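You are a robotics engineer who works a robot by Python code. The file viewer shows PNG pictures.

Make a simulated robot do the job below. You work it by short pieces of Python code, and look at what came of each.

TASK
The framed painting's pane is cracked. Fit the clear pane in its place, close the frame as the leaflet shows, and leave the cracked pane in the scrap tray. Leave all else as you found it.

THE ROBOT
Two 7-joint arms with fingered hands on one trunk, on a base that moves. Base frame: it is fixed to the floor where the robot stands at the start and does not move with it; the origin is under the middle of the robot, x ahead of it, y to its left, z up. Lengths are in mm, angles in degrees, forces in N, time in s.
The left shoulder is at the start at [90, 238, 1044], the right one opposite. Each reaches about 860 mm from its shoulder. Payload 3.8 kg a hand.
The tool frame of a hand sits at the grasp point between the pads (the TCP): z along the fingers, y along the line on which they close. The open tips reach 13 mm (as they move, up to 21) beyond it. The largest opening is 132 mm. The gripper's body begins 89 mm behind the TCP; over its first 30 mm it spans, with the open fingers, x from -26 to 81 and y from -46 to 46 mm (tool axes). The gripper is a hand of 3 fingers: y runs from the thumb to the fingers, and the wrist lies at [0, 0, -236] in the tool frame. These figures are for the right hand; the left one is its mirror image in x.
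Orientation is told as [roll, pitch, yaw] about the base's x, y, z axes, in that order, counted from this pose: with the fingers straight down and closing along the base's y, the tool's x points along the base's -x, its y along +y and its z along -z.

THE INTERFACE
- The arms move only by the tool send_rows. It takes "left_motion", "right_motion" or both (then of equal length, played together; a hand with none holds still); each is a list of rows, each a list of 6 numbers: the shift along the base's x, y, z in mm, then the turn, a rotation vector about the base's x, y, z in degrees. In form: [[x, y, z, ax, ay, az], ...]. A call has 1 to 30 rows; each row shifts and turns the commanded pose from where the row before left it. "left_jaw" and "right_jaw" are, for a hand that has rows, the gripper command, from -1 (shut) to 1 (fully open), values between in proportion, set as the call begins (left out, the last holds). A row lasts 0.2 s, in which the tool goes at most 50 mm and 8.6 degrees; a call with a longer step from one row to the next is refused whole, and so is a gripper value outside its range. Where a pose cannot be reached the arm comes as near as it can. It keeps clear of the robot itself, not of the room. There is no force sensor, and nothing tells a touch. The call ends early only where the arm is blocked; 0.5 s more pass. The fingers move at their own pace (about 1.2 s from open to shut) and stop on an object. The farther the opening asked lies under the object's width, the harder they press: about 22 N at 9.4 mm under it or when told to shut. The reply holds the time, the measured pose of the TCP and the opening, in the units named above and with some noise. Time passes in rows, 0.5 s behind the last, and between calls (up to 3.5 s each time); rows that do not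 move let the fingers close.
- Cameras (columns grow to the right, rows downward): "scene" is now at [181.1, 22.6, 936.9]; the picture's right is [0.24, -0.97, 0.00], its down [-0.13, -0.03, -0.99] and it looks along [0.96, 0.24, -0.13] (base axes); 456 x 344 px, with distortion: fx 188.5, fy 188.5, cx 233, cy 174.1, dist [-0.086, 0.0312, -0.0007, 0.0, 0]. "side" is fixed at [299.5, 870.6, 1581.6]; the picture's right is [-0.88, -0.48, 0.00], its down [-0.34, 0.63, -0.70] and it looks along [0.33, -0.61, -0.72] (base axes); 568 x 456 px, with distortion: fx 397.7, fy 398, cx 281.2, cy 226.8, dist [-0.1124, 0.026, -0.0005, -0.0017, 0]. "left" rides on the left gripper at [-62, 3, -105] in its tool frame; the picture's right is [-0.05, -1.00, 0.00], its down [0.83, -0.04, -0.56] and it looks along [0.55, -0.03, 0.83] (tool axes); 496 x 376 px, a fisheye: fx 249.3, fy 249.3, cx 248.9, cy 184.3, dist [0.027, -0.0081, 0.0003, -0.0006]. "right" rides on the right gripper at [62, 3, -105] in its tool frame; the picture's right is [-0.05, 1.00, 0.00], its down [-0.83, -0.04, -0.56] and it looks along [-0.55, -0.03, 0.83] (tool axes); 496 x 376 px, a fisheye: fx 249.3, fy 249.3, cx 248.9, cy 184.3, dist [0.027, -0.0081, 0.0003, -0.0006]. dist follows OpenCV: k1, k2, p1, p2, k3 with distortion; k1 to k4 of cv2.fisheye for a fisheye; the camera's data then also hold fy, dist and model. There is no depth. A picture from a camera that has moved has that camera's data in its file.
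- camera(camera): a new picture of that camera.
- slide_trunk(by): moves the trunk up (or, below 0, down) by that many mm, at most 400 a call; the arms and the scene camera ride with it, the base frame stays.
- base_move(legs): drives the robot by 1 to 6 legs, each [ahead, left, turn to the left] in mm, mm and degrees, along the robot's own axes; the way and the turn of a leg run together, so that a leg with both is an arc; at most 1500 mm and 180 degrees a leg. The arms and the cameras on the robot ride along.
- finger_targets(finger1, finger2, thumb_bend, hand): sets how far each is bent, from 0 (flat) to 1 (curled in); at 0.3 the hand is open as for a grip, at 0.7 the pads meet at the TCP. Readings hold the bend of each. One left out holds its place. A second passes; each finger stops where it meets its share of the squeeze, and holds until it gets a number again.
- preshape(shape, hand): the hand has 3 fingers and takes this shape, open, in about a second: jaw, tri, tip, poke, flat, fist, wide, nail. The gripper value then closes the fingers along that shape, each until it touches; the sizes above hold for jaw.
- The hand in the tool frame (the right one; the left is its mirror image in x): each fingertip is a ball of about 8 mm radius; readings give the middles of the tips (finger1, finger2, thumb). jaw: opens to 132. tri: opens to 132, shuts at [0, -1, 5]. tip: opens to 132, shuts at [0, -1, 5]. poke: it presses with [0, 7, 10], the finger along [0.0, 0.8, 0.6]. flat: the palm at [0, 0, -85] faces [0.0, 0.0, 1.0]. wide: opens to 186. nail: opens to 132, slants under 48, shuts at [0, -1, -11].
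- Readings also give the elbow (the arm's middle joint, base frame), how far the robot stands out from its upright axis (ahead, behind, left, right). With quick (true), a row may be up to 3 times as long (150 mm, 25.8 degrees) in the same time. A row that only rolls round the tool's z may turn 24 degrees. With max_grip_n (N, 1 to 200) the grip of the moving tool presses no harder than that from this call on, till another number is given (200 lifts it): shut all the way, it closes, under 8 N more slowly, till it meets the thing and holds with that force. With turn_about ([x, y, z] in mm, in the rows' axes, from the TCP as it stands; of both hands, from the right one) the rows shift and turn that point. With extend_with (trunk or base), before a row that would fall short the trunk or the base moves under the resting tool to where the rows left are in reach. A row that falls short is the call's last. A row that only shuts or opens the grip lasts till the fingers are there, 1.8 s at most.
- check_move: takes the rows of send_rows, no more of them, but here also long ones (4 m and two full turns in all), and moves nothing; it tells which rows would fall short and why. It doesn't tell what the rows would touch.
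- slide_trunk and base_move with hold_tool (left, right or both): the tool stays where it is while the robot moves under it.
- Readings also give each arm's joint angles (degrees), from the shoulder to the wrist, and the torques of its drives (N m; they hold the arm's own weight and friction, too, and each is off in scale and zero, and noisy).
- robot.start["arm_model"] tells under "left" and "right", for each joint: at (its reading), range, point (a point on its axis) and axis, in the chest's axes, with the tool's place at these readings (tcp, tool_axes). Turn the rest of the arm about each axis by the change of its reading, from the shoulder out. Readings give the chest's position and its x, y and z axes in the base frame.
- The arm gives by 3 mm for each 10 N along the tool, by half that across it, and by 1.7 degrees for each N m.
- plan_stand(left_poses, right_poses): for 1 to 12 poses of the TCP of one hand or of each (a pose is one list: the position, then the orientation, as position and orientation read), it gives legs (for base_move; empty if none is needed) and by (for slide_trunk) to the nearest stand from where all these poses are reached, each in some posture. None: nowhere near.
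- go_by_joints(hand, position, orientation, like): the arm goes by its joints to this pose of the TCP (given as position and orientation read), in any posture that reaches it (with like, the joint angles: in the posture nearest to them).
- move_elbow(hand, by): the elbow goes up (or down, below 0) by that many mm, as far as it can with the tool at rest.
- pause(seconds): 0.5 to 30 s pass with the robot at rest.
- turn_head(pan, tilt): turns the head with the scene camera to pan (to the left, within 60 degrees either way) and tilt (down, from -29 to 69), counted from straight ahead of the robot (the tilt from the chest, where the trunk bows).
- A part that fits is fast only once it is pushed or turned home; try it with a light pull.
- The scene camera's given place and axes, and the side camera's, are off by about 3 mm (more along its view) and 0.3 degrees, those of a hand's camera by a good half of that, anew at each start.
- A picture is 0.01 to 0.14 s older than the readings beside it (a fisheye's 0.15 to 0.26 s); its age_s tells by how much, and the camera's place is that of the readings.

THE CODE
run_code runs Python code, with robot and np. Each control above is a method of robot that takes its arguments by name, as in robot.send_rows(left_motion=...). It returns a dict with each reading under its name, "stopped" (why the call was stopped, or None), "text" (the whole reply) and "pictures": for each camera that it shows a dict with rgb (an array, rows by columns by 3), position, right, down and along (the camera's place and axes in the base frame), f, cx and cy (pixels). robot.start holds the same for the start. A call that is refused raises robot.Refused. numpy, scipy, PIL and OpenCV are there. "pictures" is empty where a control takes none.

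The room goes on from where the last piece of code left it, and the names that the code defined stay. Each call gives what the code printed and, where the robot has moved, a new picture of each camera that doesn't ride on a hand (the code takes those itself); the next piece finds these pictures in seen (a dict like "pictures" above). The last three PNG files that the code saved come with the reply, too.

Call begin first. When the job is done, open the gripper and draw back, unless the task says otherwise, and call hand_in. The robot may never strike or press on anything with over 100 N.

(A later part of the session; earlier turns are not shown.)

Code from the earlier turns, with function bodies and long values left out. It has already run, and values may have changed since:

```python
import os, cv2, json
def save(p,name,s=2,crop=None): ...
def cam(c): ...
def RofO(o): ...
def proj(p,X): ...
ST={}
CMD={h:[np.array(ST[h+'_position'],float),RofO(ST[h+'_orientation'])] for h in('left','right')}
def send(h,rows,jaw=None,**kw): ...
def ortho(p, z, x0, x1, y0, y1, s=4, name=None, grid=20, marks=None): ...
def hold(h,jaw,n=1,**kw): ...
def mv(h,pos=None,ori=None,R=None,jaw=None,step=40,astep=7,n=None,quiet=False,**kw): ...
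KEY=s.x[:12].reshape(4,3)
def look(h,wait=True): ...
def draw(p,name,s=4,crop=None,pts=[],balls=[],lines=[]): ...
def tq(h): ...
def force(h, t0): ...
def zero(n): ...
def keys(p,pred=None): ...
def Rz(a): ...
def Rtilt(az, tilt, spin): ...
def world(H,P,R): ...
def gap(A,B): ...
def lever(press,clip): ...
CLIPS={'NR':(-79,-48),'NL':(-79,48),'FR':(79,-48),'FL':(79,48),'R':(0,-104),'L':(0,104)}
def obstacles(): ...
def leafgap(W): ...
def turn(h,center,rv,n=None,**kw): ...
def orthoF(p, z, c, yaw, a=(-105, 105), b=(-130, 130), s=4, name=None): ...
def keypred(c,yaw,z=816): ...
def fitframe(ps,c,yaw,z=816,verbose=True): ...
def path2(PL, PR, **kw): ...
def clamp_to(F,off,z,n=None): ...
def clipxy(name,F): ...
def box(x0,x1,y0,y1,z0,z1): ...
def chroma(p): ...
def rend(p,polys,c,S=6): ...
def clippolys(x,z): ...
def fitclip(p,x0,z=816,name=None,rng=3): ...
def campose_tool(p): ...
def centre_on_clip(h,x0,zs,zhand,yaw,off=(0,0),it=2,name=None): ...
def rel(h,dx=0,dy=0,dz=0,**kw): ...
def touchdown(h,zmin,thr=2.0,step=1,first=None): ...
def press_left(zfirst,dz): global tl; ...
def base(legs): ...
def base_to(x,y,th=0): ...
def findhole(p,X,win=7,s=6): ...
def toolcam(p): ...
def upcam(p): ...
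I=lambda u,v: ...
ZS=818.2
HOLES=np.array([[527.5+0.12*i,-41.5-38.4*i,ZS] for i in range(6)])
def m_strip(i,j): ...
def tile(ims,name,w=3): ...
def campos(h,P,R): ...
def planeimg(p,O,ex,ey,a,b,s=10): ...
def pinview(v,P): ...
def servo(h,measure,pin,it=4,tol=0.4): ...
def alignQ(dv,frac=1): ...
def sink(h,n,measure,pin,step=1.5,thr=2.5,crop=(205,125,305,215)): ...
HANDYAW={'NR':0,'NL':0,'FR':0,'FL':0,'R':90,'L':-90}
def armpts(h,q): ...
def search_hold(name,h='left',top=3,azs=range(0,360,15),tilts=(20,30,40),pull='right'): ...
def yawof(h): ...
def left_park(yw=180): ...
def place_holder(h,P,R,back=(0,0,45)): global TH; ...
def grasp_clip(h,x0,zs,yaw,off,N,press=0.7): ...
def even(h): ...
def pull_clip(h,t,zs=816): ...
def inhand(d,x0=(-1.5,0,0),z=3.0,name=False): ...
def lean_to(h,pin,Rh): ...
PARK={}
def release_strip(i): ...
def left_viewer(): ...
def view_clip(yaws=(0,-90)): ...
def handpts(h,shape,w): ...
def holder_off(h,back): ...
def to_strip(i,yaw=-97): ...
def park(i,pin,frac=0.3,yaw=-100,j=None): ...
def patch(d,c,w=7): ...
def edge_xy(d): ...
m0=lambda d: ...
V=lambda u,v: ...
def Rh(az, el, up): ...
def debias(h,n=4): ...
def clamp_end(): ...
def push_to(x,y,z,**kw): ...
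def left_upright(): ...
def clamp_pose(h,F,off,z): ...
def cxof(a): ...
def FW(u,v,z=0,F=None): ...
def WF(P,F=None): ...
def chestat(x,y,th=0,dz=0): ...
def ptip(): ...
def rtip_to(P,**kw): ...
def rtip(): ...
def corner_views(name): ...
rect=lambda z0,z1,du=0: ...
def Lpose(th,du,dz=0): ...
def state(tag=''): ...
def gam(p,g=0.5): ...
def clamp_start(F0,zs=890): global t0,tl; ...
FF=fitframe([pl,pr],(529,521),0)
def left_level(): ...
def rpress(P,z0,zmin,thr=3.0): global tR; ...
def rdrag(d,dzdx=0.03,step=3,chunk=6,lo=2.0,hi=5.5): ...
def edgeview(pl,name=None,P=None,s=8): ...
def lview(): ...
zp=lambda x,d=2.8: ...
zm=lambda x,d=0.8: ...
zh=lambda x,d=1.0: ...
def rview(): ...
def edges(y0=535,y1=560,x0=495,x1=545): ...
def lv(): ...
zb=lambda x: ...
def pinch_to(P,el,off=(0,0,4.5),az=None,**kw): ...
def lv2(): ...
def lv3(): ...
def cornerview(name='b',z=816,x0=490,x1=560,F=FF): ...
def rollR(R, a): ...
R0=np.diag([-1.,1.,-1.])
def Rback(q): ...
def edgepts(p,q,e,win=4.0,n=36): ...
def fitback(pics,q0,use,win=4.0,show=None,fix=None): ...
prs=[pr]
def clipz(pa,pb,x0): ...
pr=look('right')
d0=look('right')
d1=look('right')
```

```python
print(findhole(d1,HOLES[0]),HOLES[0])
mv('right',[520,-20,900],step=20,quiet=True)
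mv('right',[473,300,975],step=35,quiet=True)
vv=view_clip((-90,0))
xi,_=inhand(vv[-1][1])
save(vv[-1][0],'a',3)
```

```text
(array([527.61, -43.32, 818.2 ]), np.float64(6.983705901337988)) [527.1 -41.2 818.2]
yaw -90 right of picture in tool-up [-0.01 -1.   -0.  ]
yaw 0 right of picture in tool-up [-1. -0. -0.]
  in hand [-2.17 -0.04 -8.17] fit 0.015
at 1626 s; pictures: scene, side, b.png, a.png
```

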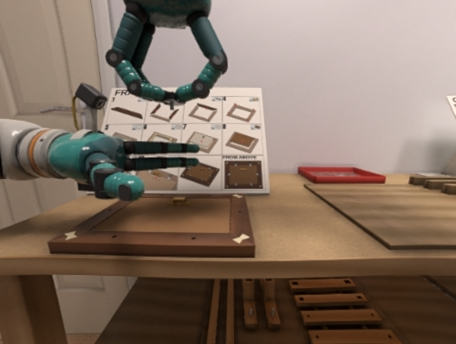

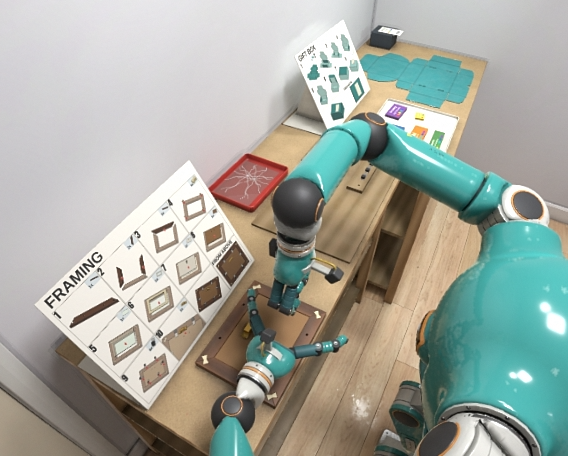

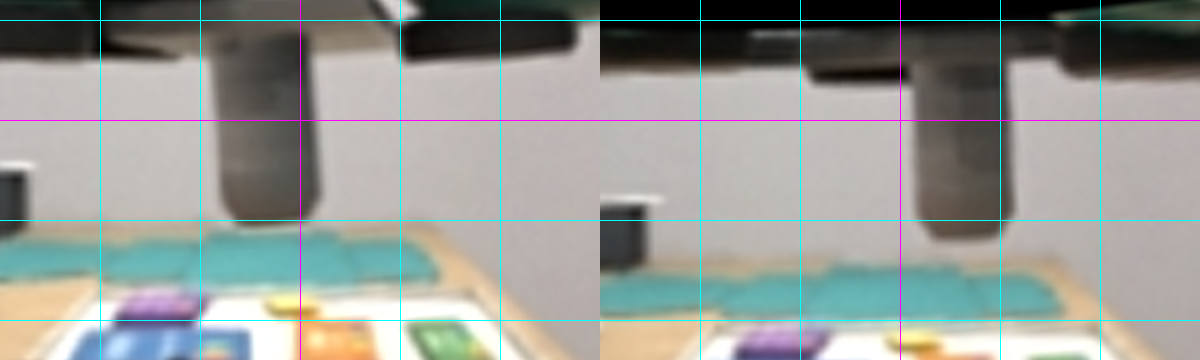

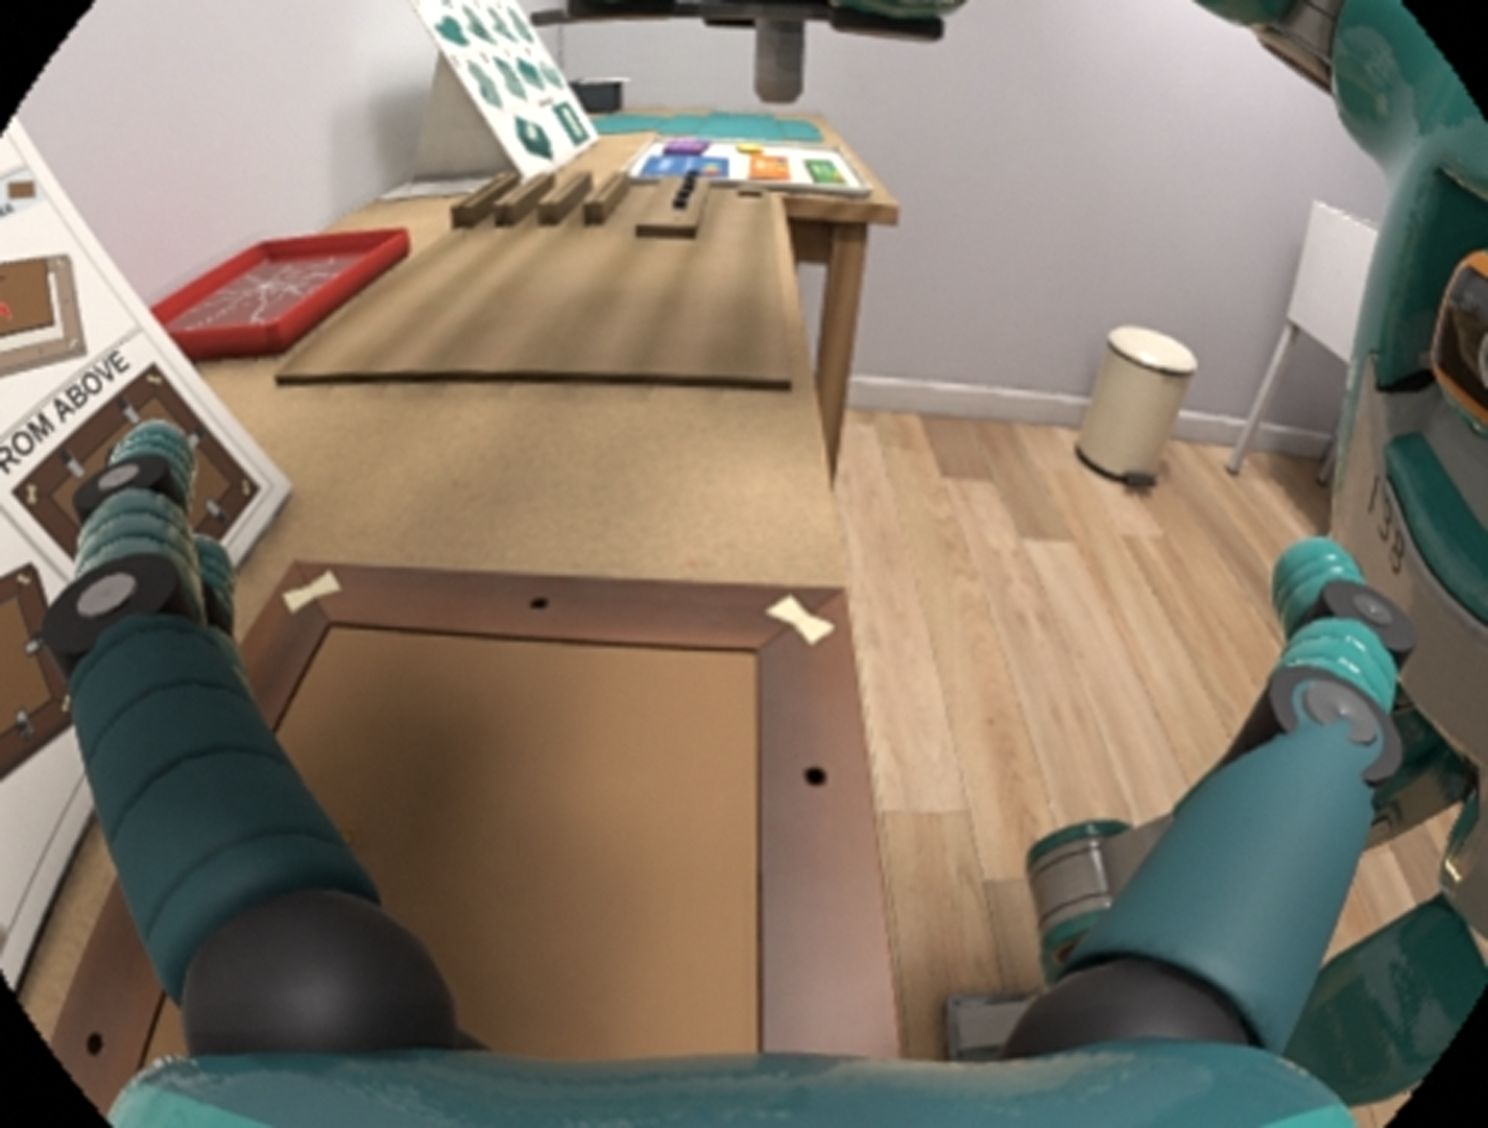

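```python
print(KEY)
def left_aside(): mv('left',[470,750,905],R=Rtilt(90,85,270),quiet=True,step=35)
def left_in(): mv('left',[470,480,900],R=Rtilt(90,85,270),quiet=True,step=35)
left_aside()
PIN=np.array([-3.1,-0.85,-5.5])
RH=Rz(8.4)@alignQ([-.026,-.063,-1])@R0
HX=np.r_[clipxy('NR',FF),816]
def tip_to(P,R=None,**kw):
    R=CMD['right'][1] if R is None else R;kw.setdefault('quiet',True)
    mv('right',np.array(P,float)-R@R0@PIN,R=R,**kw)
tip_to(HX+[0,0,60],RH,step=30); tip_to(HX+[0,0,20],step=10)
d=look('right'); save(d,'a',3); print(findhole(d,HX),HX)
```

```text
[[450.42 417.95 816.02]
 [450.7  624.89 815.84]
 [608.16 624.67 815.97]
 [607.59 417.69 816.01]]
None [449.42 473.32 816.  ]
at 1631 s; pictures: scene, side, a.png
```

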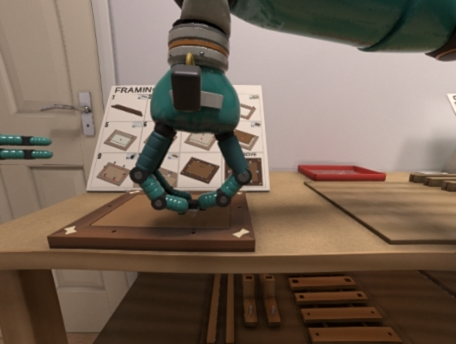

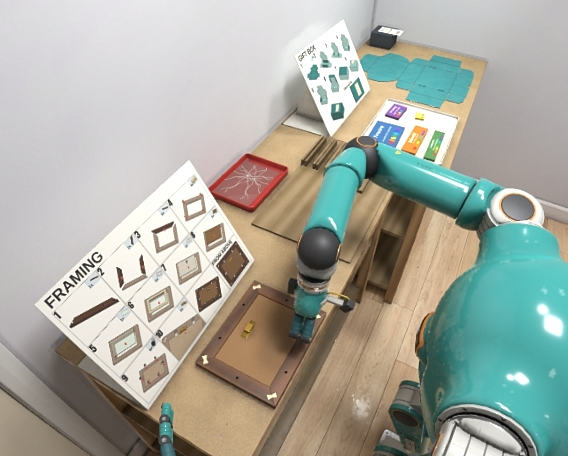

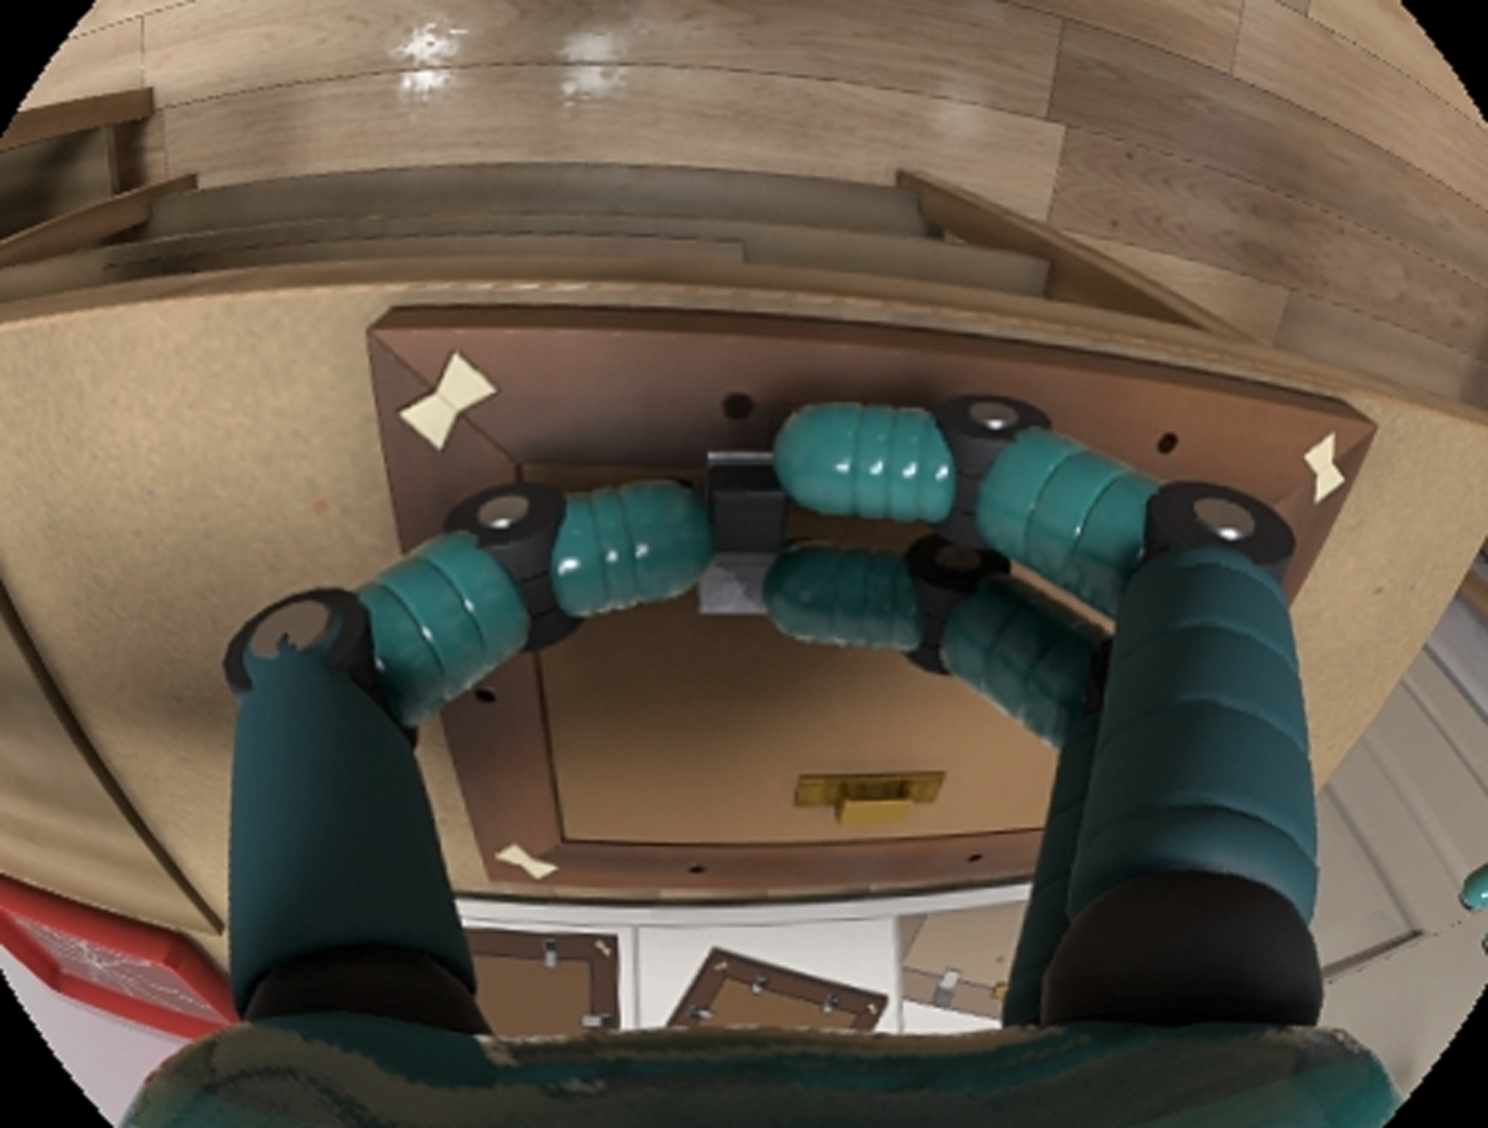

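```python
def hole2(p,X,rng=3.0,s=8,r=2.7):
    w=rng+5.5
    im=ortho(p,X[2],X[0]-w,X[0]+w,X[1]-w,X[1]+w,s,grid=0).astype(np.float32)
    g=np.log(im[...,0]+8)
    n=int(4.6*s);yy,xx=np.mgrid[-n:n+1,-n:n+1]/s;rr=np.hypot(xx,yy)
    T=np.clip((rr-r)/0.9+.5,0,1).astype(np.float32);M=(rr<4.6).astype(np.float32)
    T=(T-(T*M).sum()/M.sum())*M
    num=cv2.matchTemplate(g,T,cv2.TM_CCORR);s1=cv2.matchTemplate(g,M,cv2.TM_CCORR);s2=cv2.matchTemplate(g*g,M,cv2.TM_CCORR)
    cc=num/np.sqrt(np.maximum(s2-s1**2/M.sum(),1e-6)*(T**2).sum())
    v,u=np.unravel_index(np.argmax(cc),cc.shape)
    return np.array([X[0]+w-(v+n+.5)/s,X[1]+w-(u+n+.5)/s,X[2]]),float(cc.max())
def feats(p,skip=None):
    out={}
    _,teal=chroma(p)
    def vis(X,r):
        uv=proj(p,np.array(X)+r*np.array([[0,0,0],[1,0,0],[-1,0,0],[0,1,0],[0,-1,0]]))
        if uv.min()<5 or uv[:,0].max()>490 or uv[:,1].max()>335: return False
        return not teal[uv[:,1].astype(int),uv[:,0].astype(int)].any()
    for k in CLIPS:
        X=np.r_[clipxy(k,FF),816]
        if k in DONE or k==skip or not vis(X,5): continue
        Y,c=hole2(p,X)
        if c>0.8: out[k]=Y
    for k,v in keys(p,keypred(FF[:2],FF[2],816)).items(): out[k]=np.r_[v,816]
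    return out
DONE=set()
f_=feats(d); print(f_); print(hole2(d,HX)); P,R=campose_tool(d); print(P+R@R0@PIN)
```

```text
{'NR': array([449.73, 472.76, 816.  ]), 'NL': array([449.02, 568.51, 816.  ]), 'FR': array([608.1 , 472.81, 816.  ]), 'FL': array([608.27, 568.94, 816.  ]), 'R': array([529.18, 415.91, 816.  ]), 0: array([450.5, 417. , 816. ]), 1: array([449.5, 624.6, 816. ]), 3: array([607.2, 417.3, 816. ])}
(array([449.73, 472.76, 816.  ]), 0.8370593190193176)
[450.54 471.88 836.48]
at 1631 s; pictures: none, as the robot has not moved
```

```python
def make_tracker(name,n=2):
    X=np.r_[clipxy(name,FF),816];offs={};hs=[]
    for i in range(n):
        d=look('right');Y,c=hole2(d,X);f_=feats(d,name);hs.append(Y)
        for k,v in f_.items():
            if np.linalg.norm(v-Y)<115: offs.setdefault(k,[]).append(Y-v)
        print('  hole',Y,'cc %.2f'%c,list(offs))
    offs={k:np.mean(v,0) for k,v in offs.items()}
    def m(d):
        f_=feats(d,name);ks=[k for k in offs if k in f_]
        w=np.array([(2 if isinstance(k,int) else 1)/np.linalg.norm(offs[k])**2 for k in ks]);E=np.array([f_[k]+offs[k] for k in ks])
        return (E*w[:,None]).sum(0)/w.sum()
    return m
def delta(m,n=2):
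    out=[];zs=[]
    for i in range(n):
        d=look('right');P,R=campose_tool(d);tip=P+R@R0@PIN;out.append(m(d)[:2]-tip[:2]);zs.append(tip[2])
    return np.mean(out,0),np.mean(zs),d
def servo2(m,aim=(0,0),it=5,tol=0.35):
    for i in range(it+1):
        dl,z,d=delta(m);dl=dl+aim;print('  delta',dl,'tip z %.1f'%z)
        if np.abs(dl).max()<tol or i==it: return dl,z
        rel('right',*np.clip(dl,-4,4))
mtr=make_tracker('NR')
dl,z=servo2(mtr,it=1,tol=.8)
rel('right',dz=816+6-z,step=4); dl,z=servo2(mtr,it=1,tol=.6)
rel('right',dz=816+2-z,step=2); dl,z=servo2(mtr)
tip_,f_=sink('right',7,mtr,PIN,step=1.0,thr=2.5)
```

```text
hole [449.73 472.76 816.  ] cc 0.84 ['NL', 'R', 0]
  hole [449.61 472.64 816.  ] cc 0.85 ['NL', 'R', 0]
  delta [-0.93  0.8 ] tip z 836.6
  delta [ 0.29 -0.35] tip z 836.9
  delta [-0.06 -0.06] tip z 822.4
  delta [0.05 0.83] tip z 817.8
  delta [ 0.02 -0.26] tip z 817.9
  cmd 821.3 tipz 817.3 f [-0.7   0.73 -0.22] w 7.7 dl [ 0.16 -1.42 -1.34]
  cmd 820.3 tipz 815.9 f [-0.3   1.06 -0.79] w 7.7 dl [-0.14 -0.82  0.1 ]
  cmd 819.3 tipz 815.7 f [-1.19  0.37 -0.6 ] w 7.7 dl [ 0.61 -1.21  0.31]
  cmd 818.3 tipz 814.3 f [-0.92  1.22 -1.49] w 7.8 dl [ 0.63 -0.97  1.69]
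  cmd 817.3 tipz 812.2 f [-0.75  0.93 -0.67] w 7.8 dl [ 0.35 -0.73  3.77]
  cmd 816.3 tipz 811.8 f [ 0.47 -0.14 -0.14] w 7.8 dl [ 0.42 -0.76  4.22]
  cmd 815.3 tipz 811.0 f [-0.36  0.88 -0.64] w 7.8 dl [-0.81 -0.4   5.01]
at 1643 s; pictures: scene, side, a.png
```

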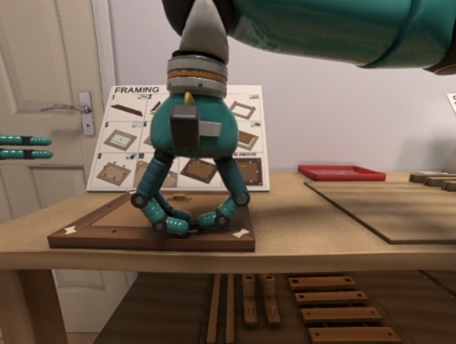

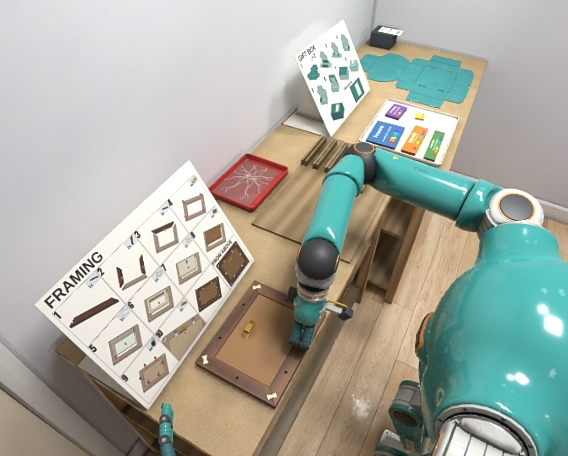

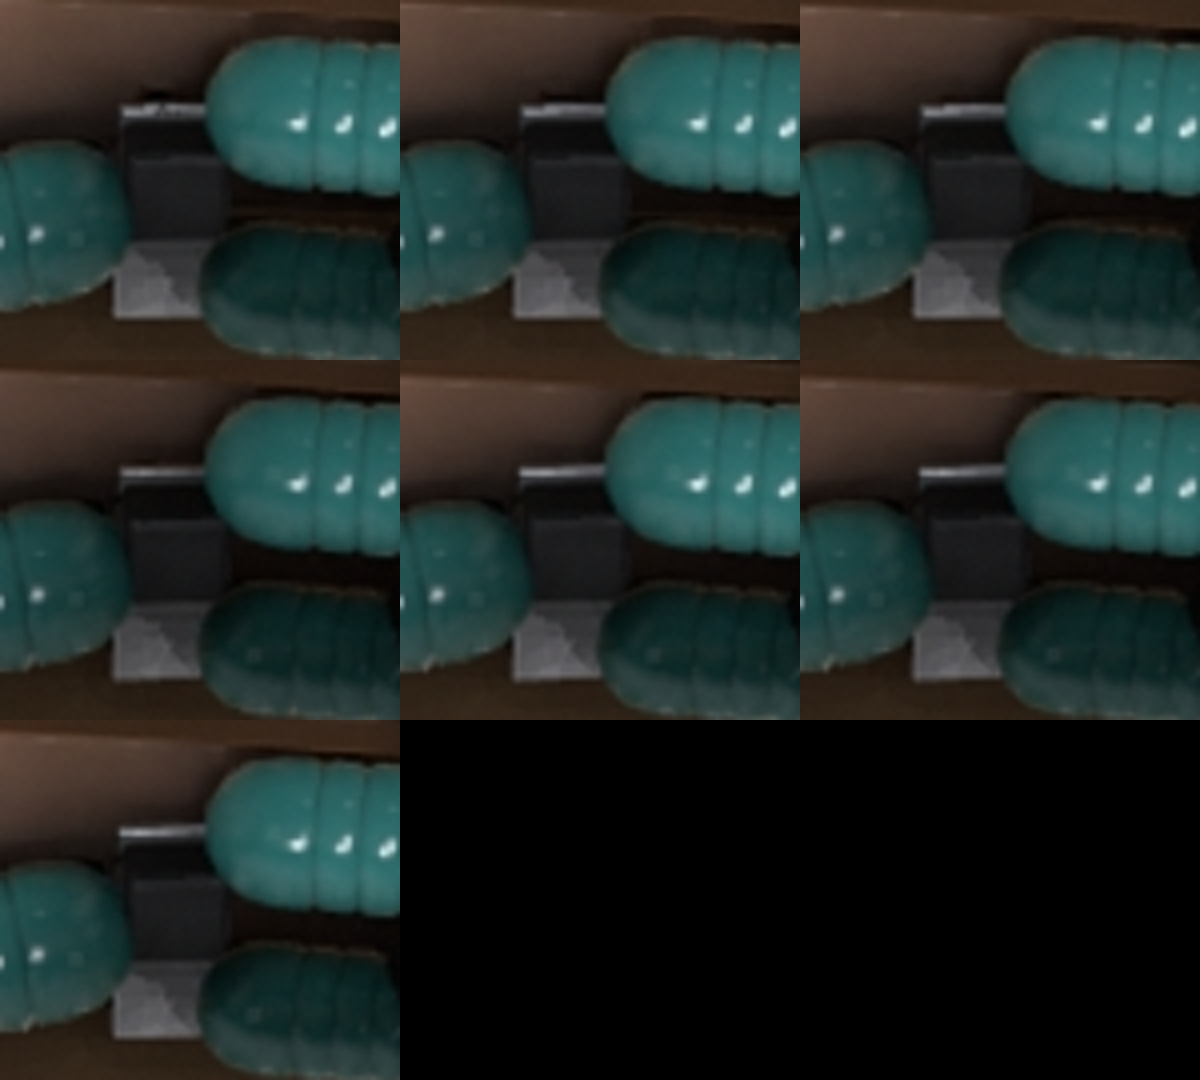

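```python
tip_,f_=sink('right',7,mtr,PIN,step=1.0,thr=4.5)
d=look('right'); xi,_=inhand(d,x0=xi); print(ST['right_fingertips'])
save(cam('scene'),'b',8,(140,185,270,260))
```

```text
cmd 814.3 tipz 809.1 f [ 0.23  0.29 -0.23] w 7.8 dl [-0.84 -0.25  6.89]
  cmd 813.3 tipz 808.7 f [-0.09  0.18 -0.2 ] w 7.8 dl [-0.24 -0.56  7.33]
  cmd 812.3 tipz 808.2 f [-0.13  0.21 -1.42] w 7.5 dl [ 0.01 -0.72  7.77]
  cmd 811.3 tipz 807.8 f [-0.1   0.59 -2.62] w 7.5 dl [ 0.09 -0.64  8.23]
  cmd 810.3 tipz 807.2 f [-0.1   0.01 -4.01] w 7.3 dl [-0.01 -0.52  8.77]
  cmd 809.3 tipz 807.1 f [-0.2   0.72 -4.81] w 7.6 dl [ 0.1  -0.66  8.86]
  in hand [-1.51  0.28 -9.75] fit 0.039
[[11.8, 13.5, -11.1], [-12.0, 10.0, -11.0], [0.4, -12.8, -13.5]]
at 1647 s; pictures: scene, side, a.png, b.png
```

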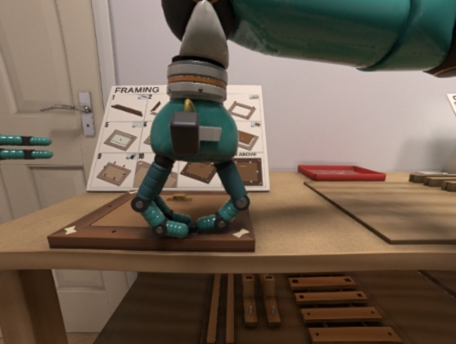

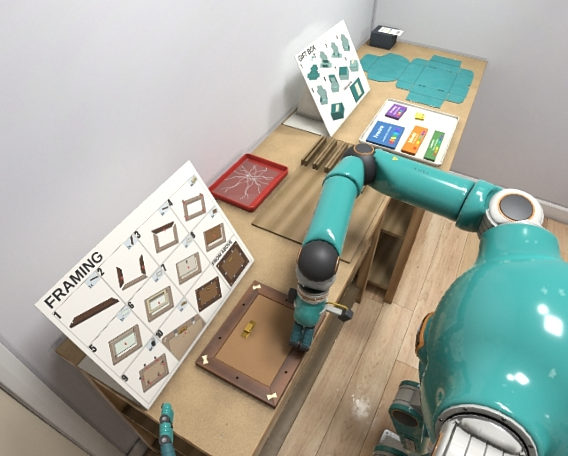

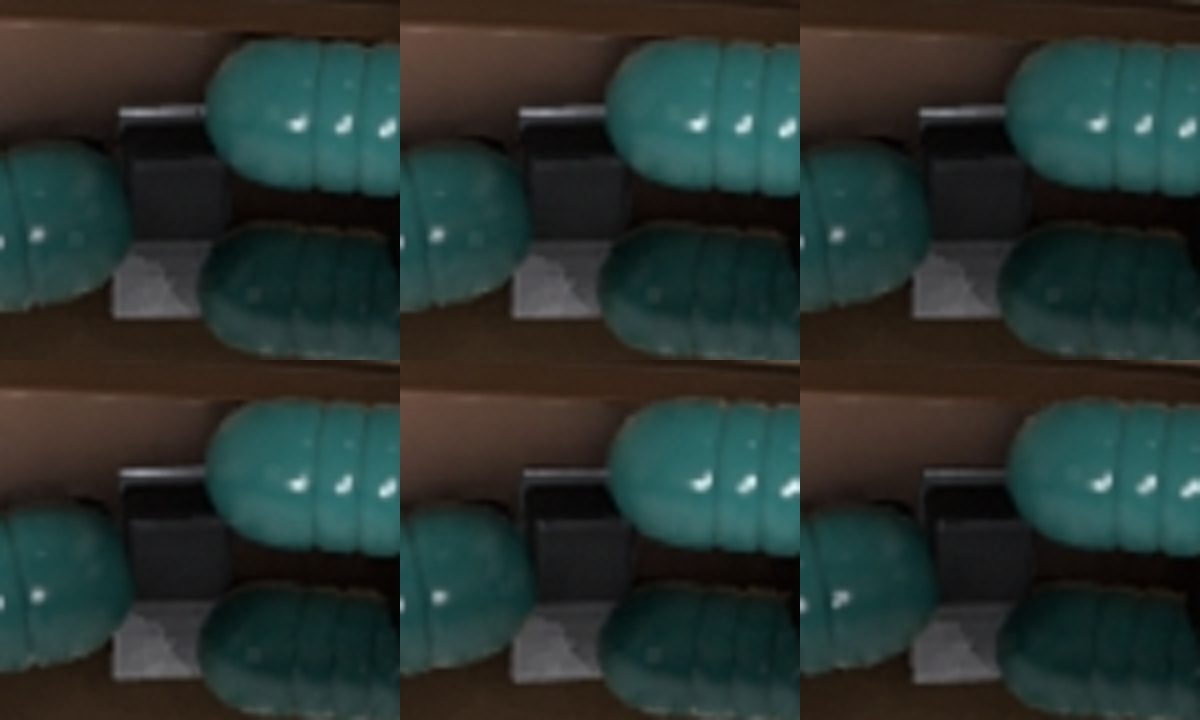

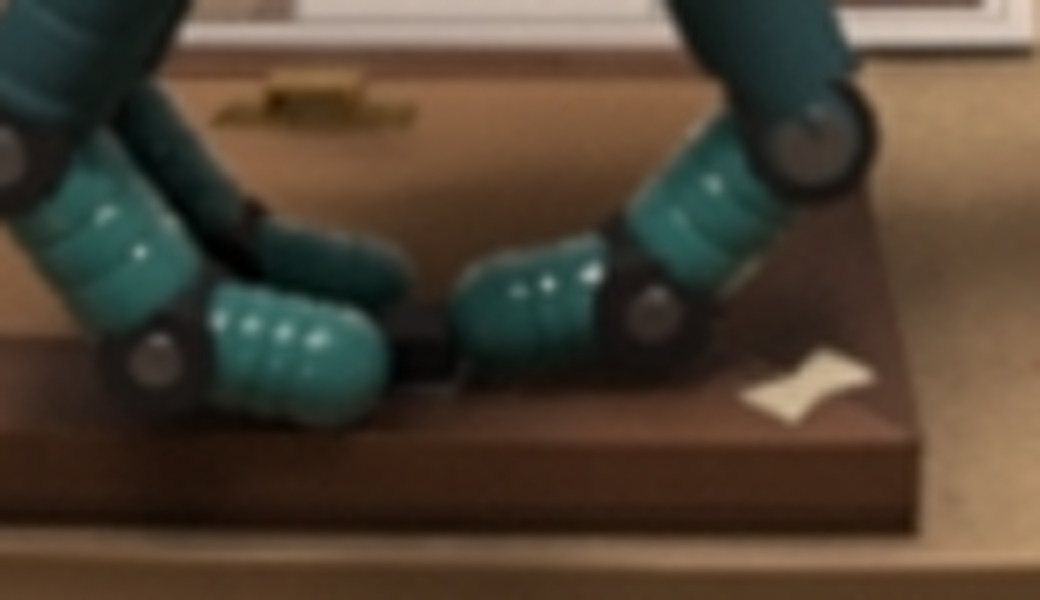

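```python
rel('right',dz=3,step=2)
hold('right',-0.78,1); hold('right',-0.62,1)
rel('right',dz=6,step=3)
mv('right',[HX[0]-1,HX[1],835],[0,0,0],quiet=True,step=6)
d=look('right'); xc,e_,im_=fitclip(d,[HX[0],HX[1],0],816,name='b'); print(xc,e_,mtr(d))
save(d,'a',3)
```

```text
[448.62 474.45   3.96] 0.018927755931798643 [447.67 474.48 816.  ]
at 1652 s; pictures: scene, side, b.png, a.png
```

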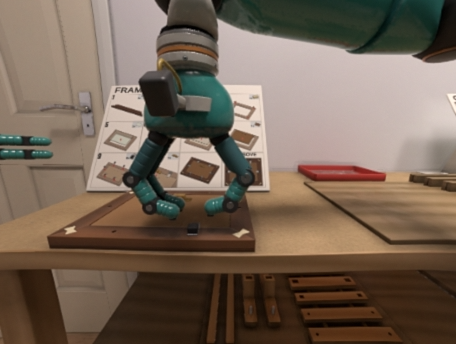

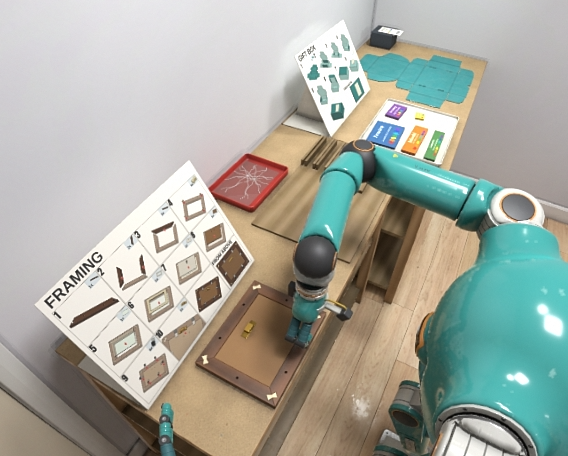

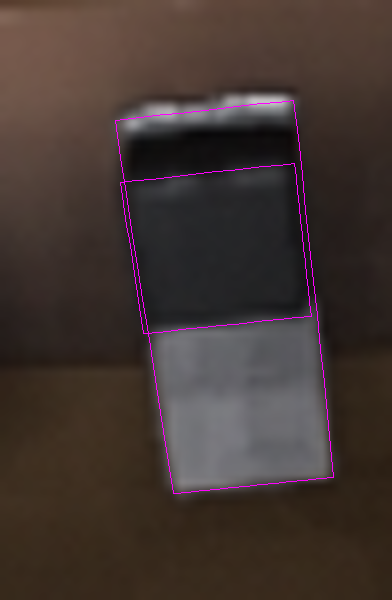

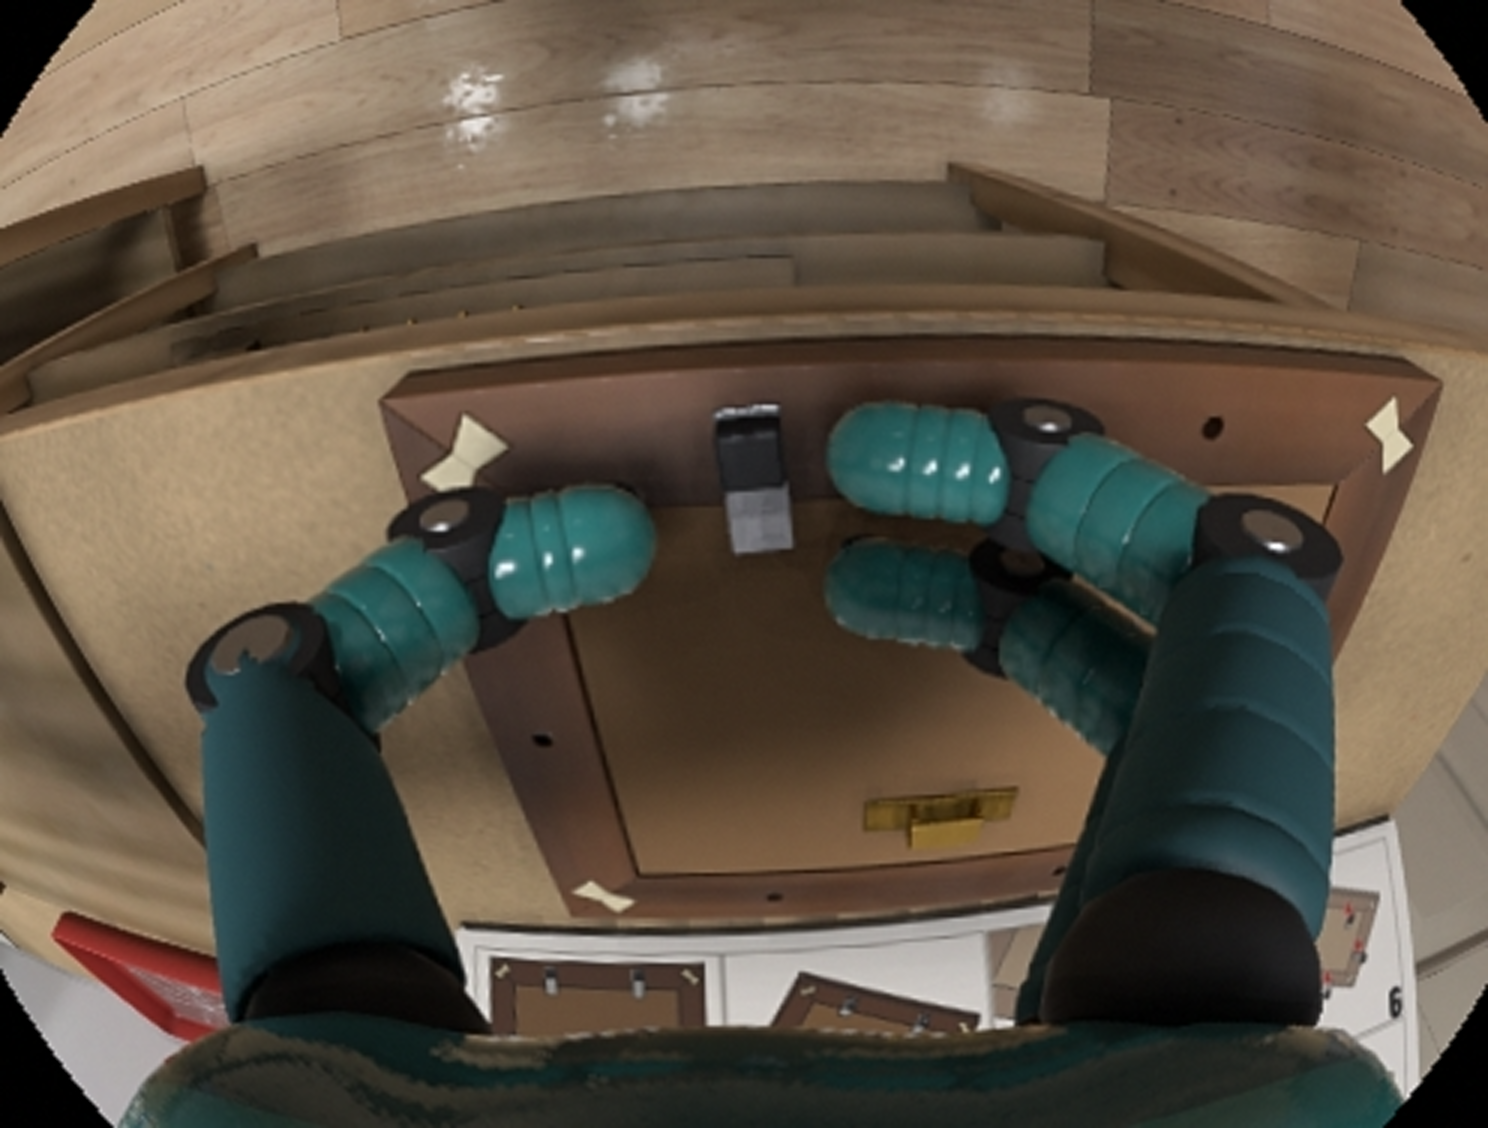

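```python
def press_knob(xy,yaw,Fmax=14,h='right',off=(0,-3.0),zstart=826.5,zmin=808):
    R=RofO([0,0,yaw]);o=Rz(yaw)@np.array([off[0],off[1],0])
    mv(h,[xy[0]-o[0],xy[1]-o[1],832],R=R,quiet=True,step=8)
    send(h,zero(1),-1,max_grip_n=200);hold(h,-1,2);print(ST[h+'_fingertips'])
    mv(h,np.r_[CMD[h][0][:2],zstart],quiet=True,step=3)
    t=tq(h);ims=[]
    while CMD[h][0][2]>zmin:
        rel(h,dz=-1);f=force(h,t);d=look(h,False);P,_=campose_tool(d)
        print('  cmd %.1f z %.1f'%(CMD[h][0][2],P[2]),'f',f,ST[h+'_fingertips'][2]);ims.append(draw(d,None,3,(205,125,305,215)))
        if f[2]<-Fmax: break
    tile(ims,'a',5)
    return t
tp=press_knob([448.3,474.0],0)
```

```text
[[12.1, 0.8, -13.1], [-12.6, 0.7, -13.0], [0.2, -4.0, -13.6]]
  cmd 825.5 z 826.6 f [ 0.   -0.77 -0.02] [0.2, -4.0, -13.6]
  cmd 824.5 z 825.2 f [-0.44  0.6  -0.85] [0.2, -4.0, -13.6]
  cmd 823.5 z 824.6 f [-0.22  0.83 -1.  ] [0.2, -4.0, -13.6]
  cmd 822.5 z 823.8 f [-0.    1.01 -1.13] [0.2, -4.0, -13.6]
  cmd 821.5 z 821.9 f [ 0.07 -0.62 -0.31] [0.2, -4.0, -13.6]
  cmd 820.5 z 821.3 f [-0.32  0.61 -0.94] [0.2, -4.0, -13.6]
  cmd 819.5 z 821.3 f [-0.25 -0.01 -0.46] [0.2, -4.0, -13.6]
  cmd 818.5 z 821.1 f [-0.14  0.63 -2.65] [0.2, -4.0, -13.6]
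  cmd 817.5 z 820.0 f [ 0.23  1.09 -4.21] [-0.7, -3.5, -14.6]
  cmd 816.5 z 819.8 f [ 0.01  1.06 -6.67] [-0.7, -3.5, -14.6]
  cmd 815.5 z 819.7 f [-0.17  1.63 -6.7 ] [-0.7, -3.5, -14.6]
  cmd 814.5 z 818.9 f [ 0.06  1.37 -8.26] [0.2, -3.5, -16.5]
  cmd 813.5 z 818.8 f [  0.33   4.64 -10.75] [0.2, -3.5, -16.5]
  cmd 812.5 z 818.5 f [  0.28   4.84 -13.75] [0.2, -3.5, -16.5]
  cmd 811.5 z 818.5 f [  0.59   4.63 -14.22] [0.2, -3.5, -16.5]
at 1665 s; pictures: scene, side, a.png
```

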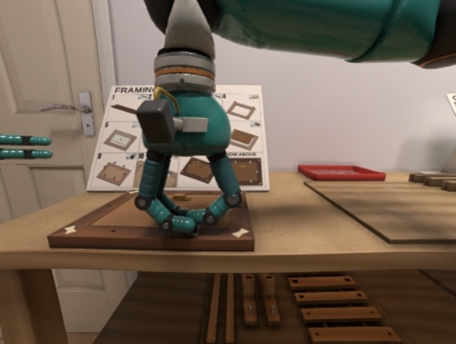

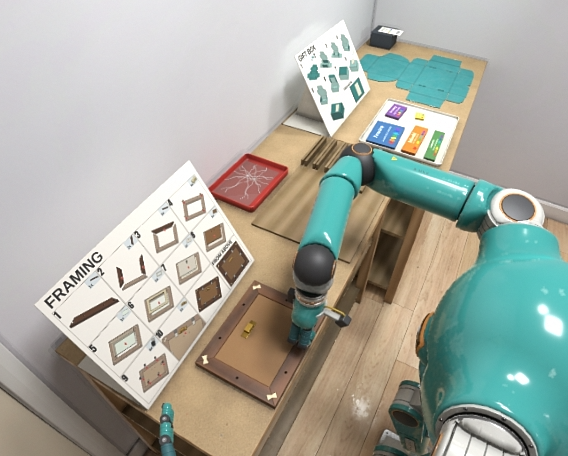

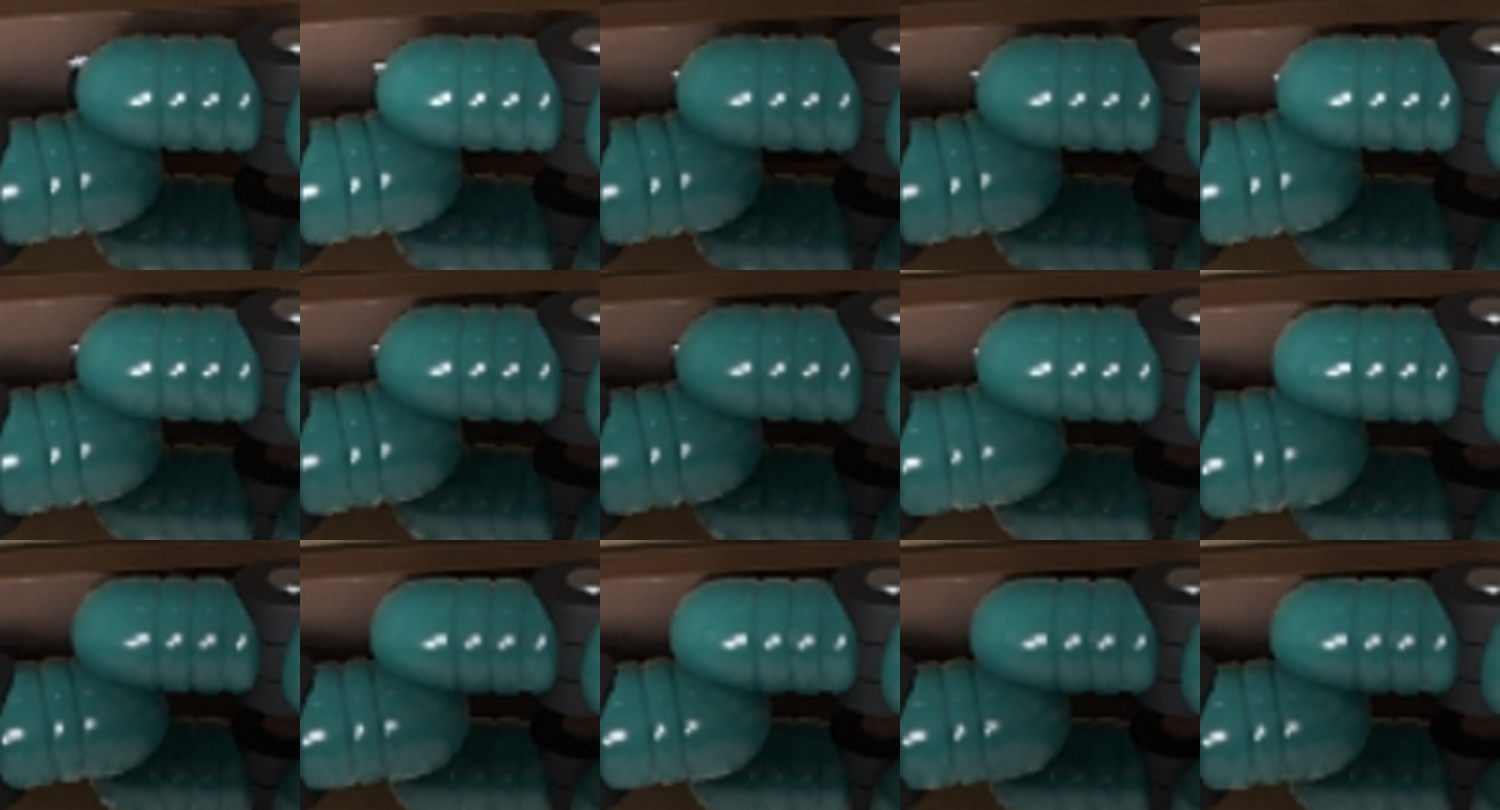

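```python
def inspect_clip(name,h='right',z=835,show='b'):
    yaw=HANDYAW[name];X=clipxy(name,FF);o=Rz(yaw)@np.array([-1,0,0])
    mv(h,[X[0]+o[0],X[1]+o[1],z+6],[0,0,yaw],quiet=True,step=6,jaw=-0.62)
    d=look(h);xc,e_,im_=fitclip(d,[X[0],X[1],yaw],816,name=show)
    f_=feats(d,name);ks=[k for k in f_ if isinstance(k,int)]
    Fr=fitframe([d],FF[:2],FF[2]) if len(ks)>1 else FF
    v=Rz(-yaw-Fr[2])[:2,:2]@(xc[:2]-clipxy(name,Fr))
    print(name,'clip',xc,'fit %.3f'%e_,'off along/across',v,'yaw err %.1f'%((xc[2]-yaw-Fr[2]+180)%360-180))
    return d,xc
mv('right',np.r_[CMD['right'][0][:2],834],quiet=True,step=3)
d,xc=inspect_clip('NR'); save(d,'a',3)
```

```text
frame [528.59 521.05  -0.04] n 3 res [-0.1  0.2  0.4 -0.7 -0.3  0.5]
NR clip [449.63 473.16   3.86] fit 0.022 off along/across [0.07 0.05] yaw err 3.9
at 1669 s; pictures: scene, side, b.png, a.png
```

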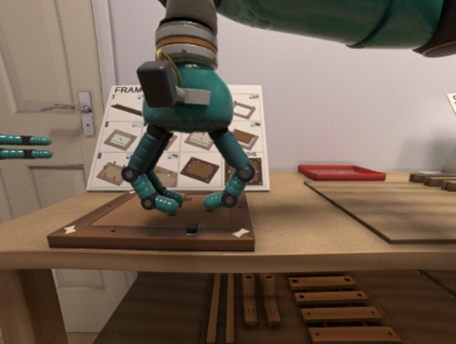

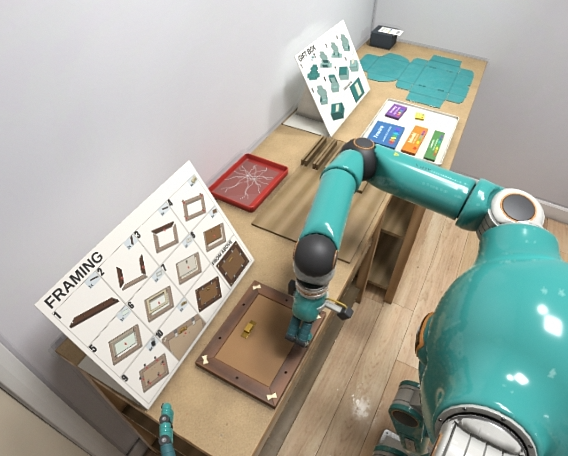

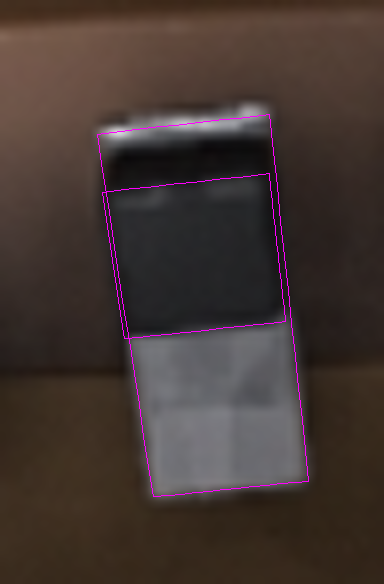

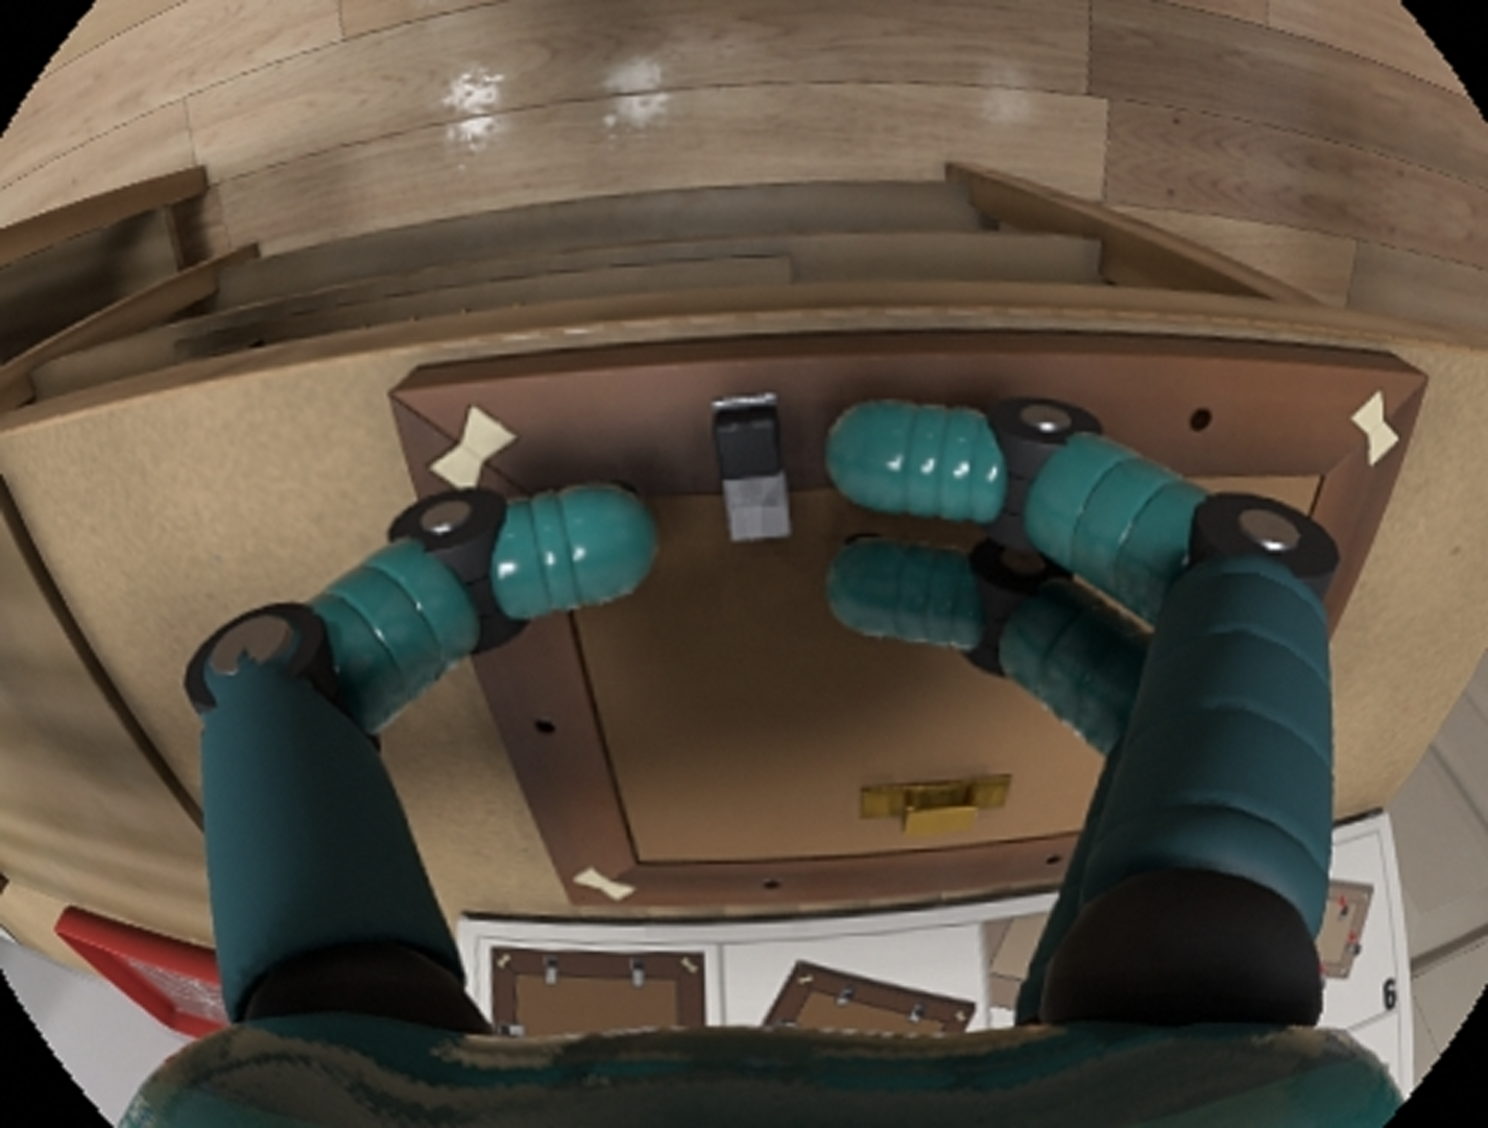

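```python
xc,tg=grasp_clip('right',xc,816,3.9,(1.5,0),6)
d0=look('right'); x0_,e_,_=fitclip(d0,xc,816,name=False); print('gripped',x0_,e_)
s0=cam('scene'); z0=campose_tool(d0)[0][2]
ims_=[draw(d0,None,3,(100,80,400,230))]
for dz in(2,1.5,1.0):
    rel('right',dz=dz); d=look('right'); print('up %.1f'%(campose_tool(d)[0][2]-z0),force('right',tg),ST['right_width'],'key',feats(d,'NR').get(0),'NL',feats(d,'NR').get('NL'))
    ims_.append(draw(d,None,3,(100,80,400,230)))
s1=cam('scene')
tile(ims_,'a',2)
tile([cv2.resize(s['rgb'][205:265,140:270],None,fx=10,fy=10,interpolation=cv2.INTER_CUBIC) for s in(s0,s1)],'b',1)
```

```text
clip [449.27 473.26   3.67] fit 0.027 delta [1.36 1.22] z 821.7
  clip [449.88 473.31   3.61] fit 0.022 delta [-1.01  0.31] z 821.4
  clip [450.27 473.4    3.83] fit 0.032 delta [ 0.33 -0.75] z 822.9
  clip [449.18 474.24   3.81] fit 0.028 delta [0.41 0.24] z 822.8
  z 815.5 read 817.1 f -0.1
  z 814.5 read 815.5 f 0.0
  z 813.5 read 813.9 f 1.0
  z 812.5 read 812.9 f 0.2
  z 811.5 read 812.6 f -1.7
  z 810.5 read 813.1 f -4.0
grip 9.1 [[11.7, 11.2, -11.5], [-11.8, 11.3, -11.6], [-0.5, -14.5, -12.9]]
gripped [448.48 472.73   3.15] 0.012540830766245296
up 0.5 [ 0.32 -2.65 -0.04] 7.8 key [449.8 416.9 816. ] NL None
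up 0.4 [ 0.4  -1.75  2.87] 7.2 key [450.9 416.5 816. ] NL None
up 3.8 [ 0.2  -0.99  2.35] 7.2 key [452.9 414.6 816. ] NL None
at 1682 s; pictures: scene, side, a.png, b.png
```

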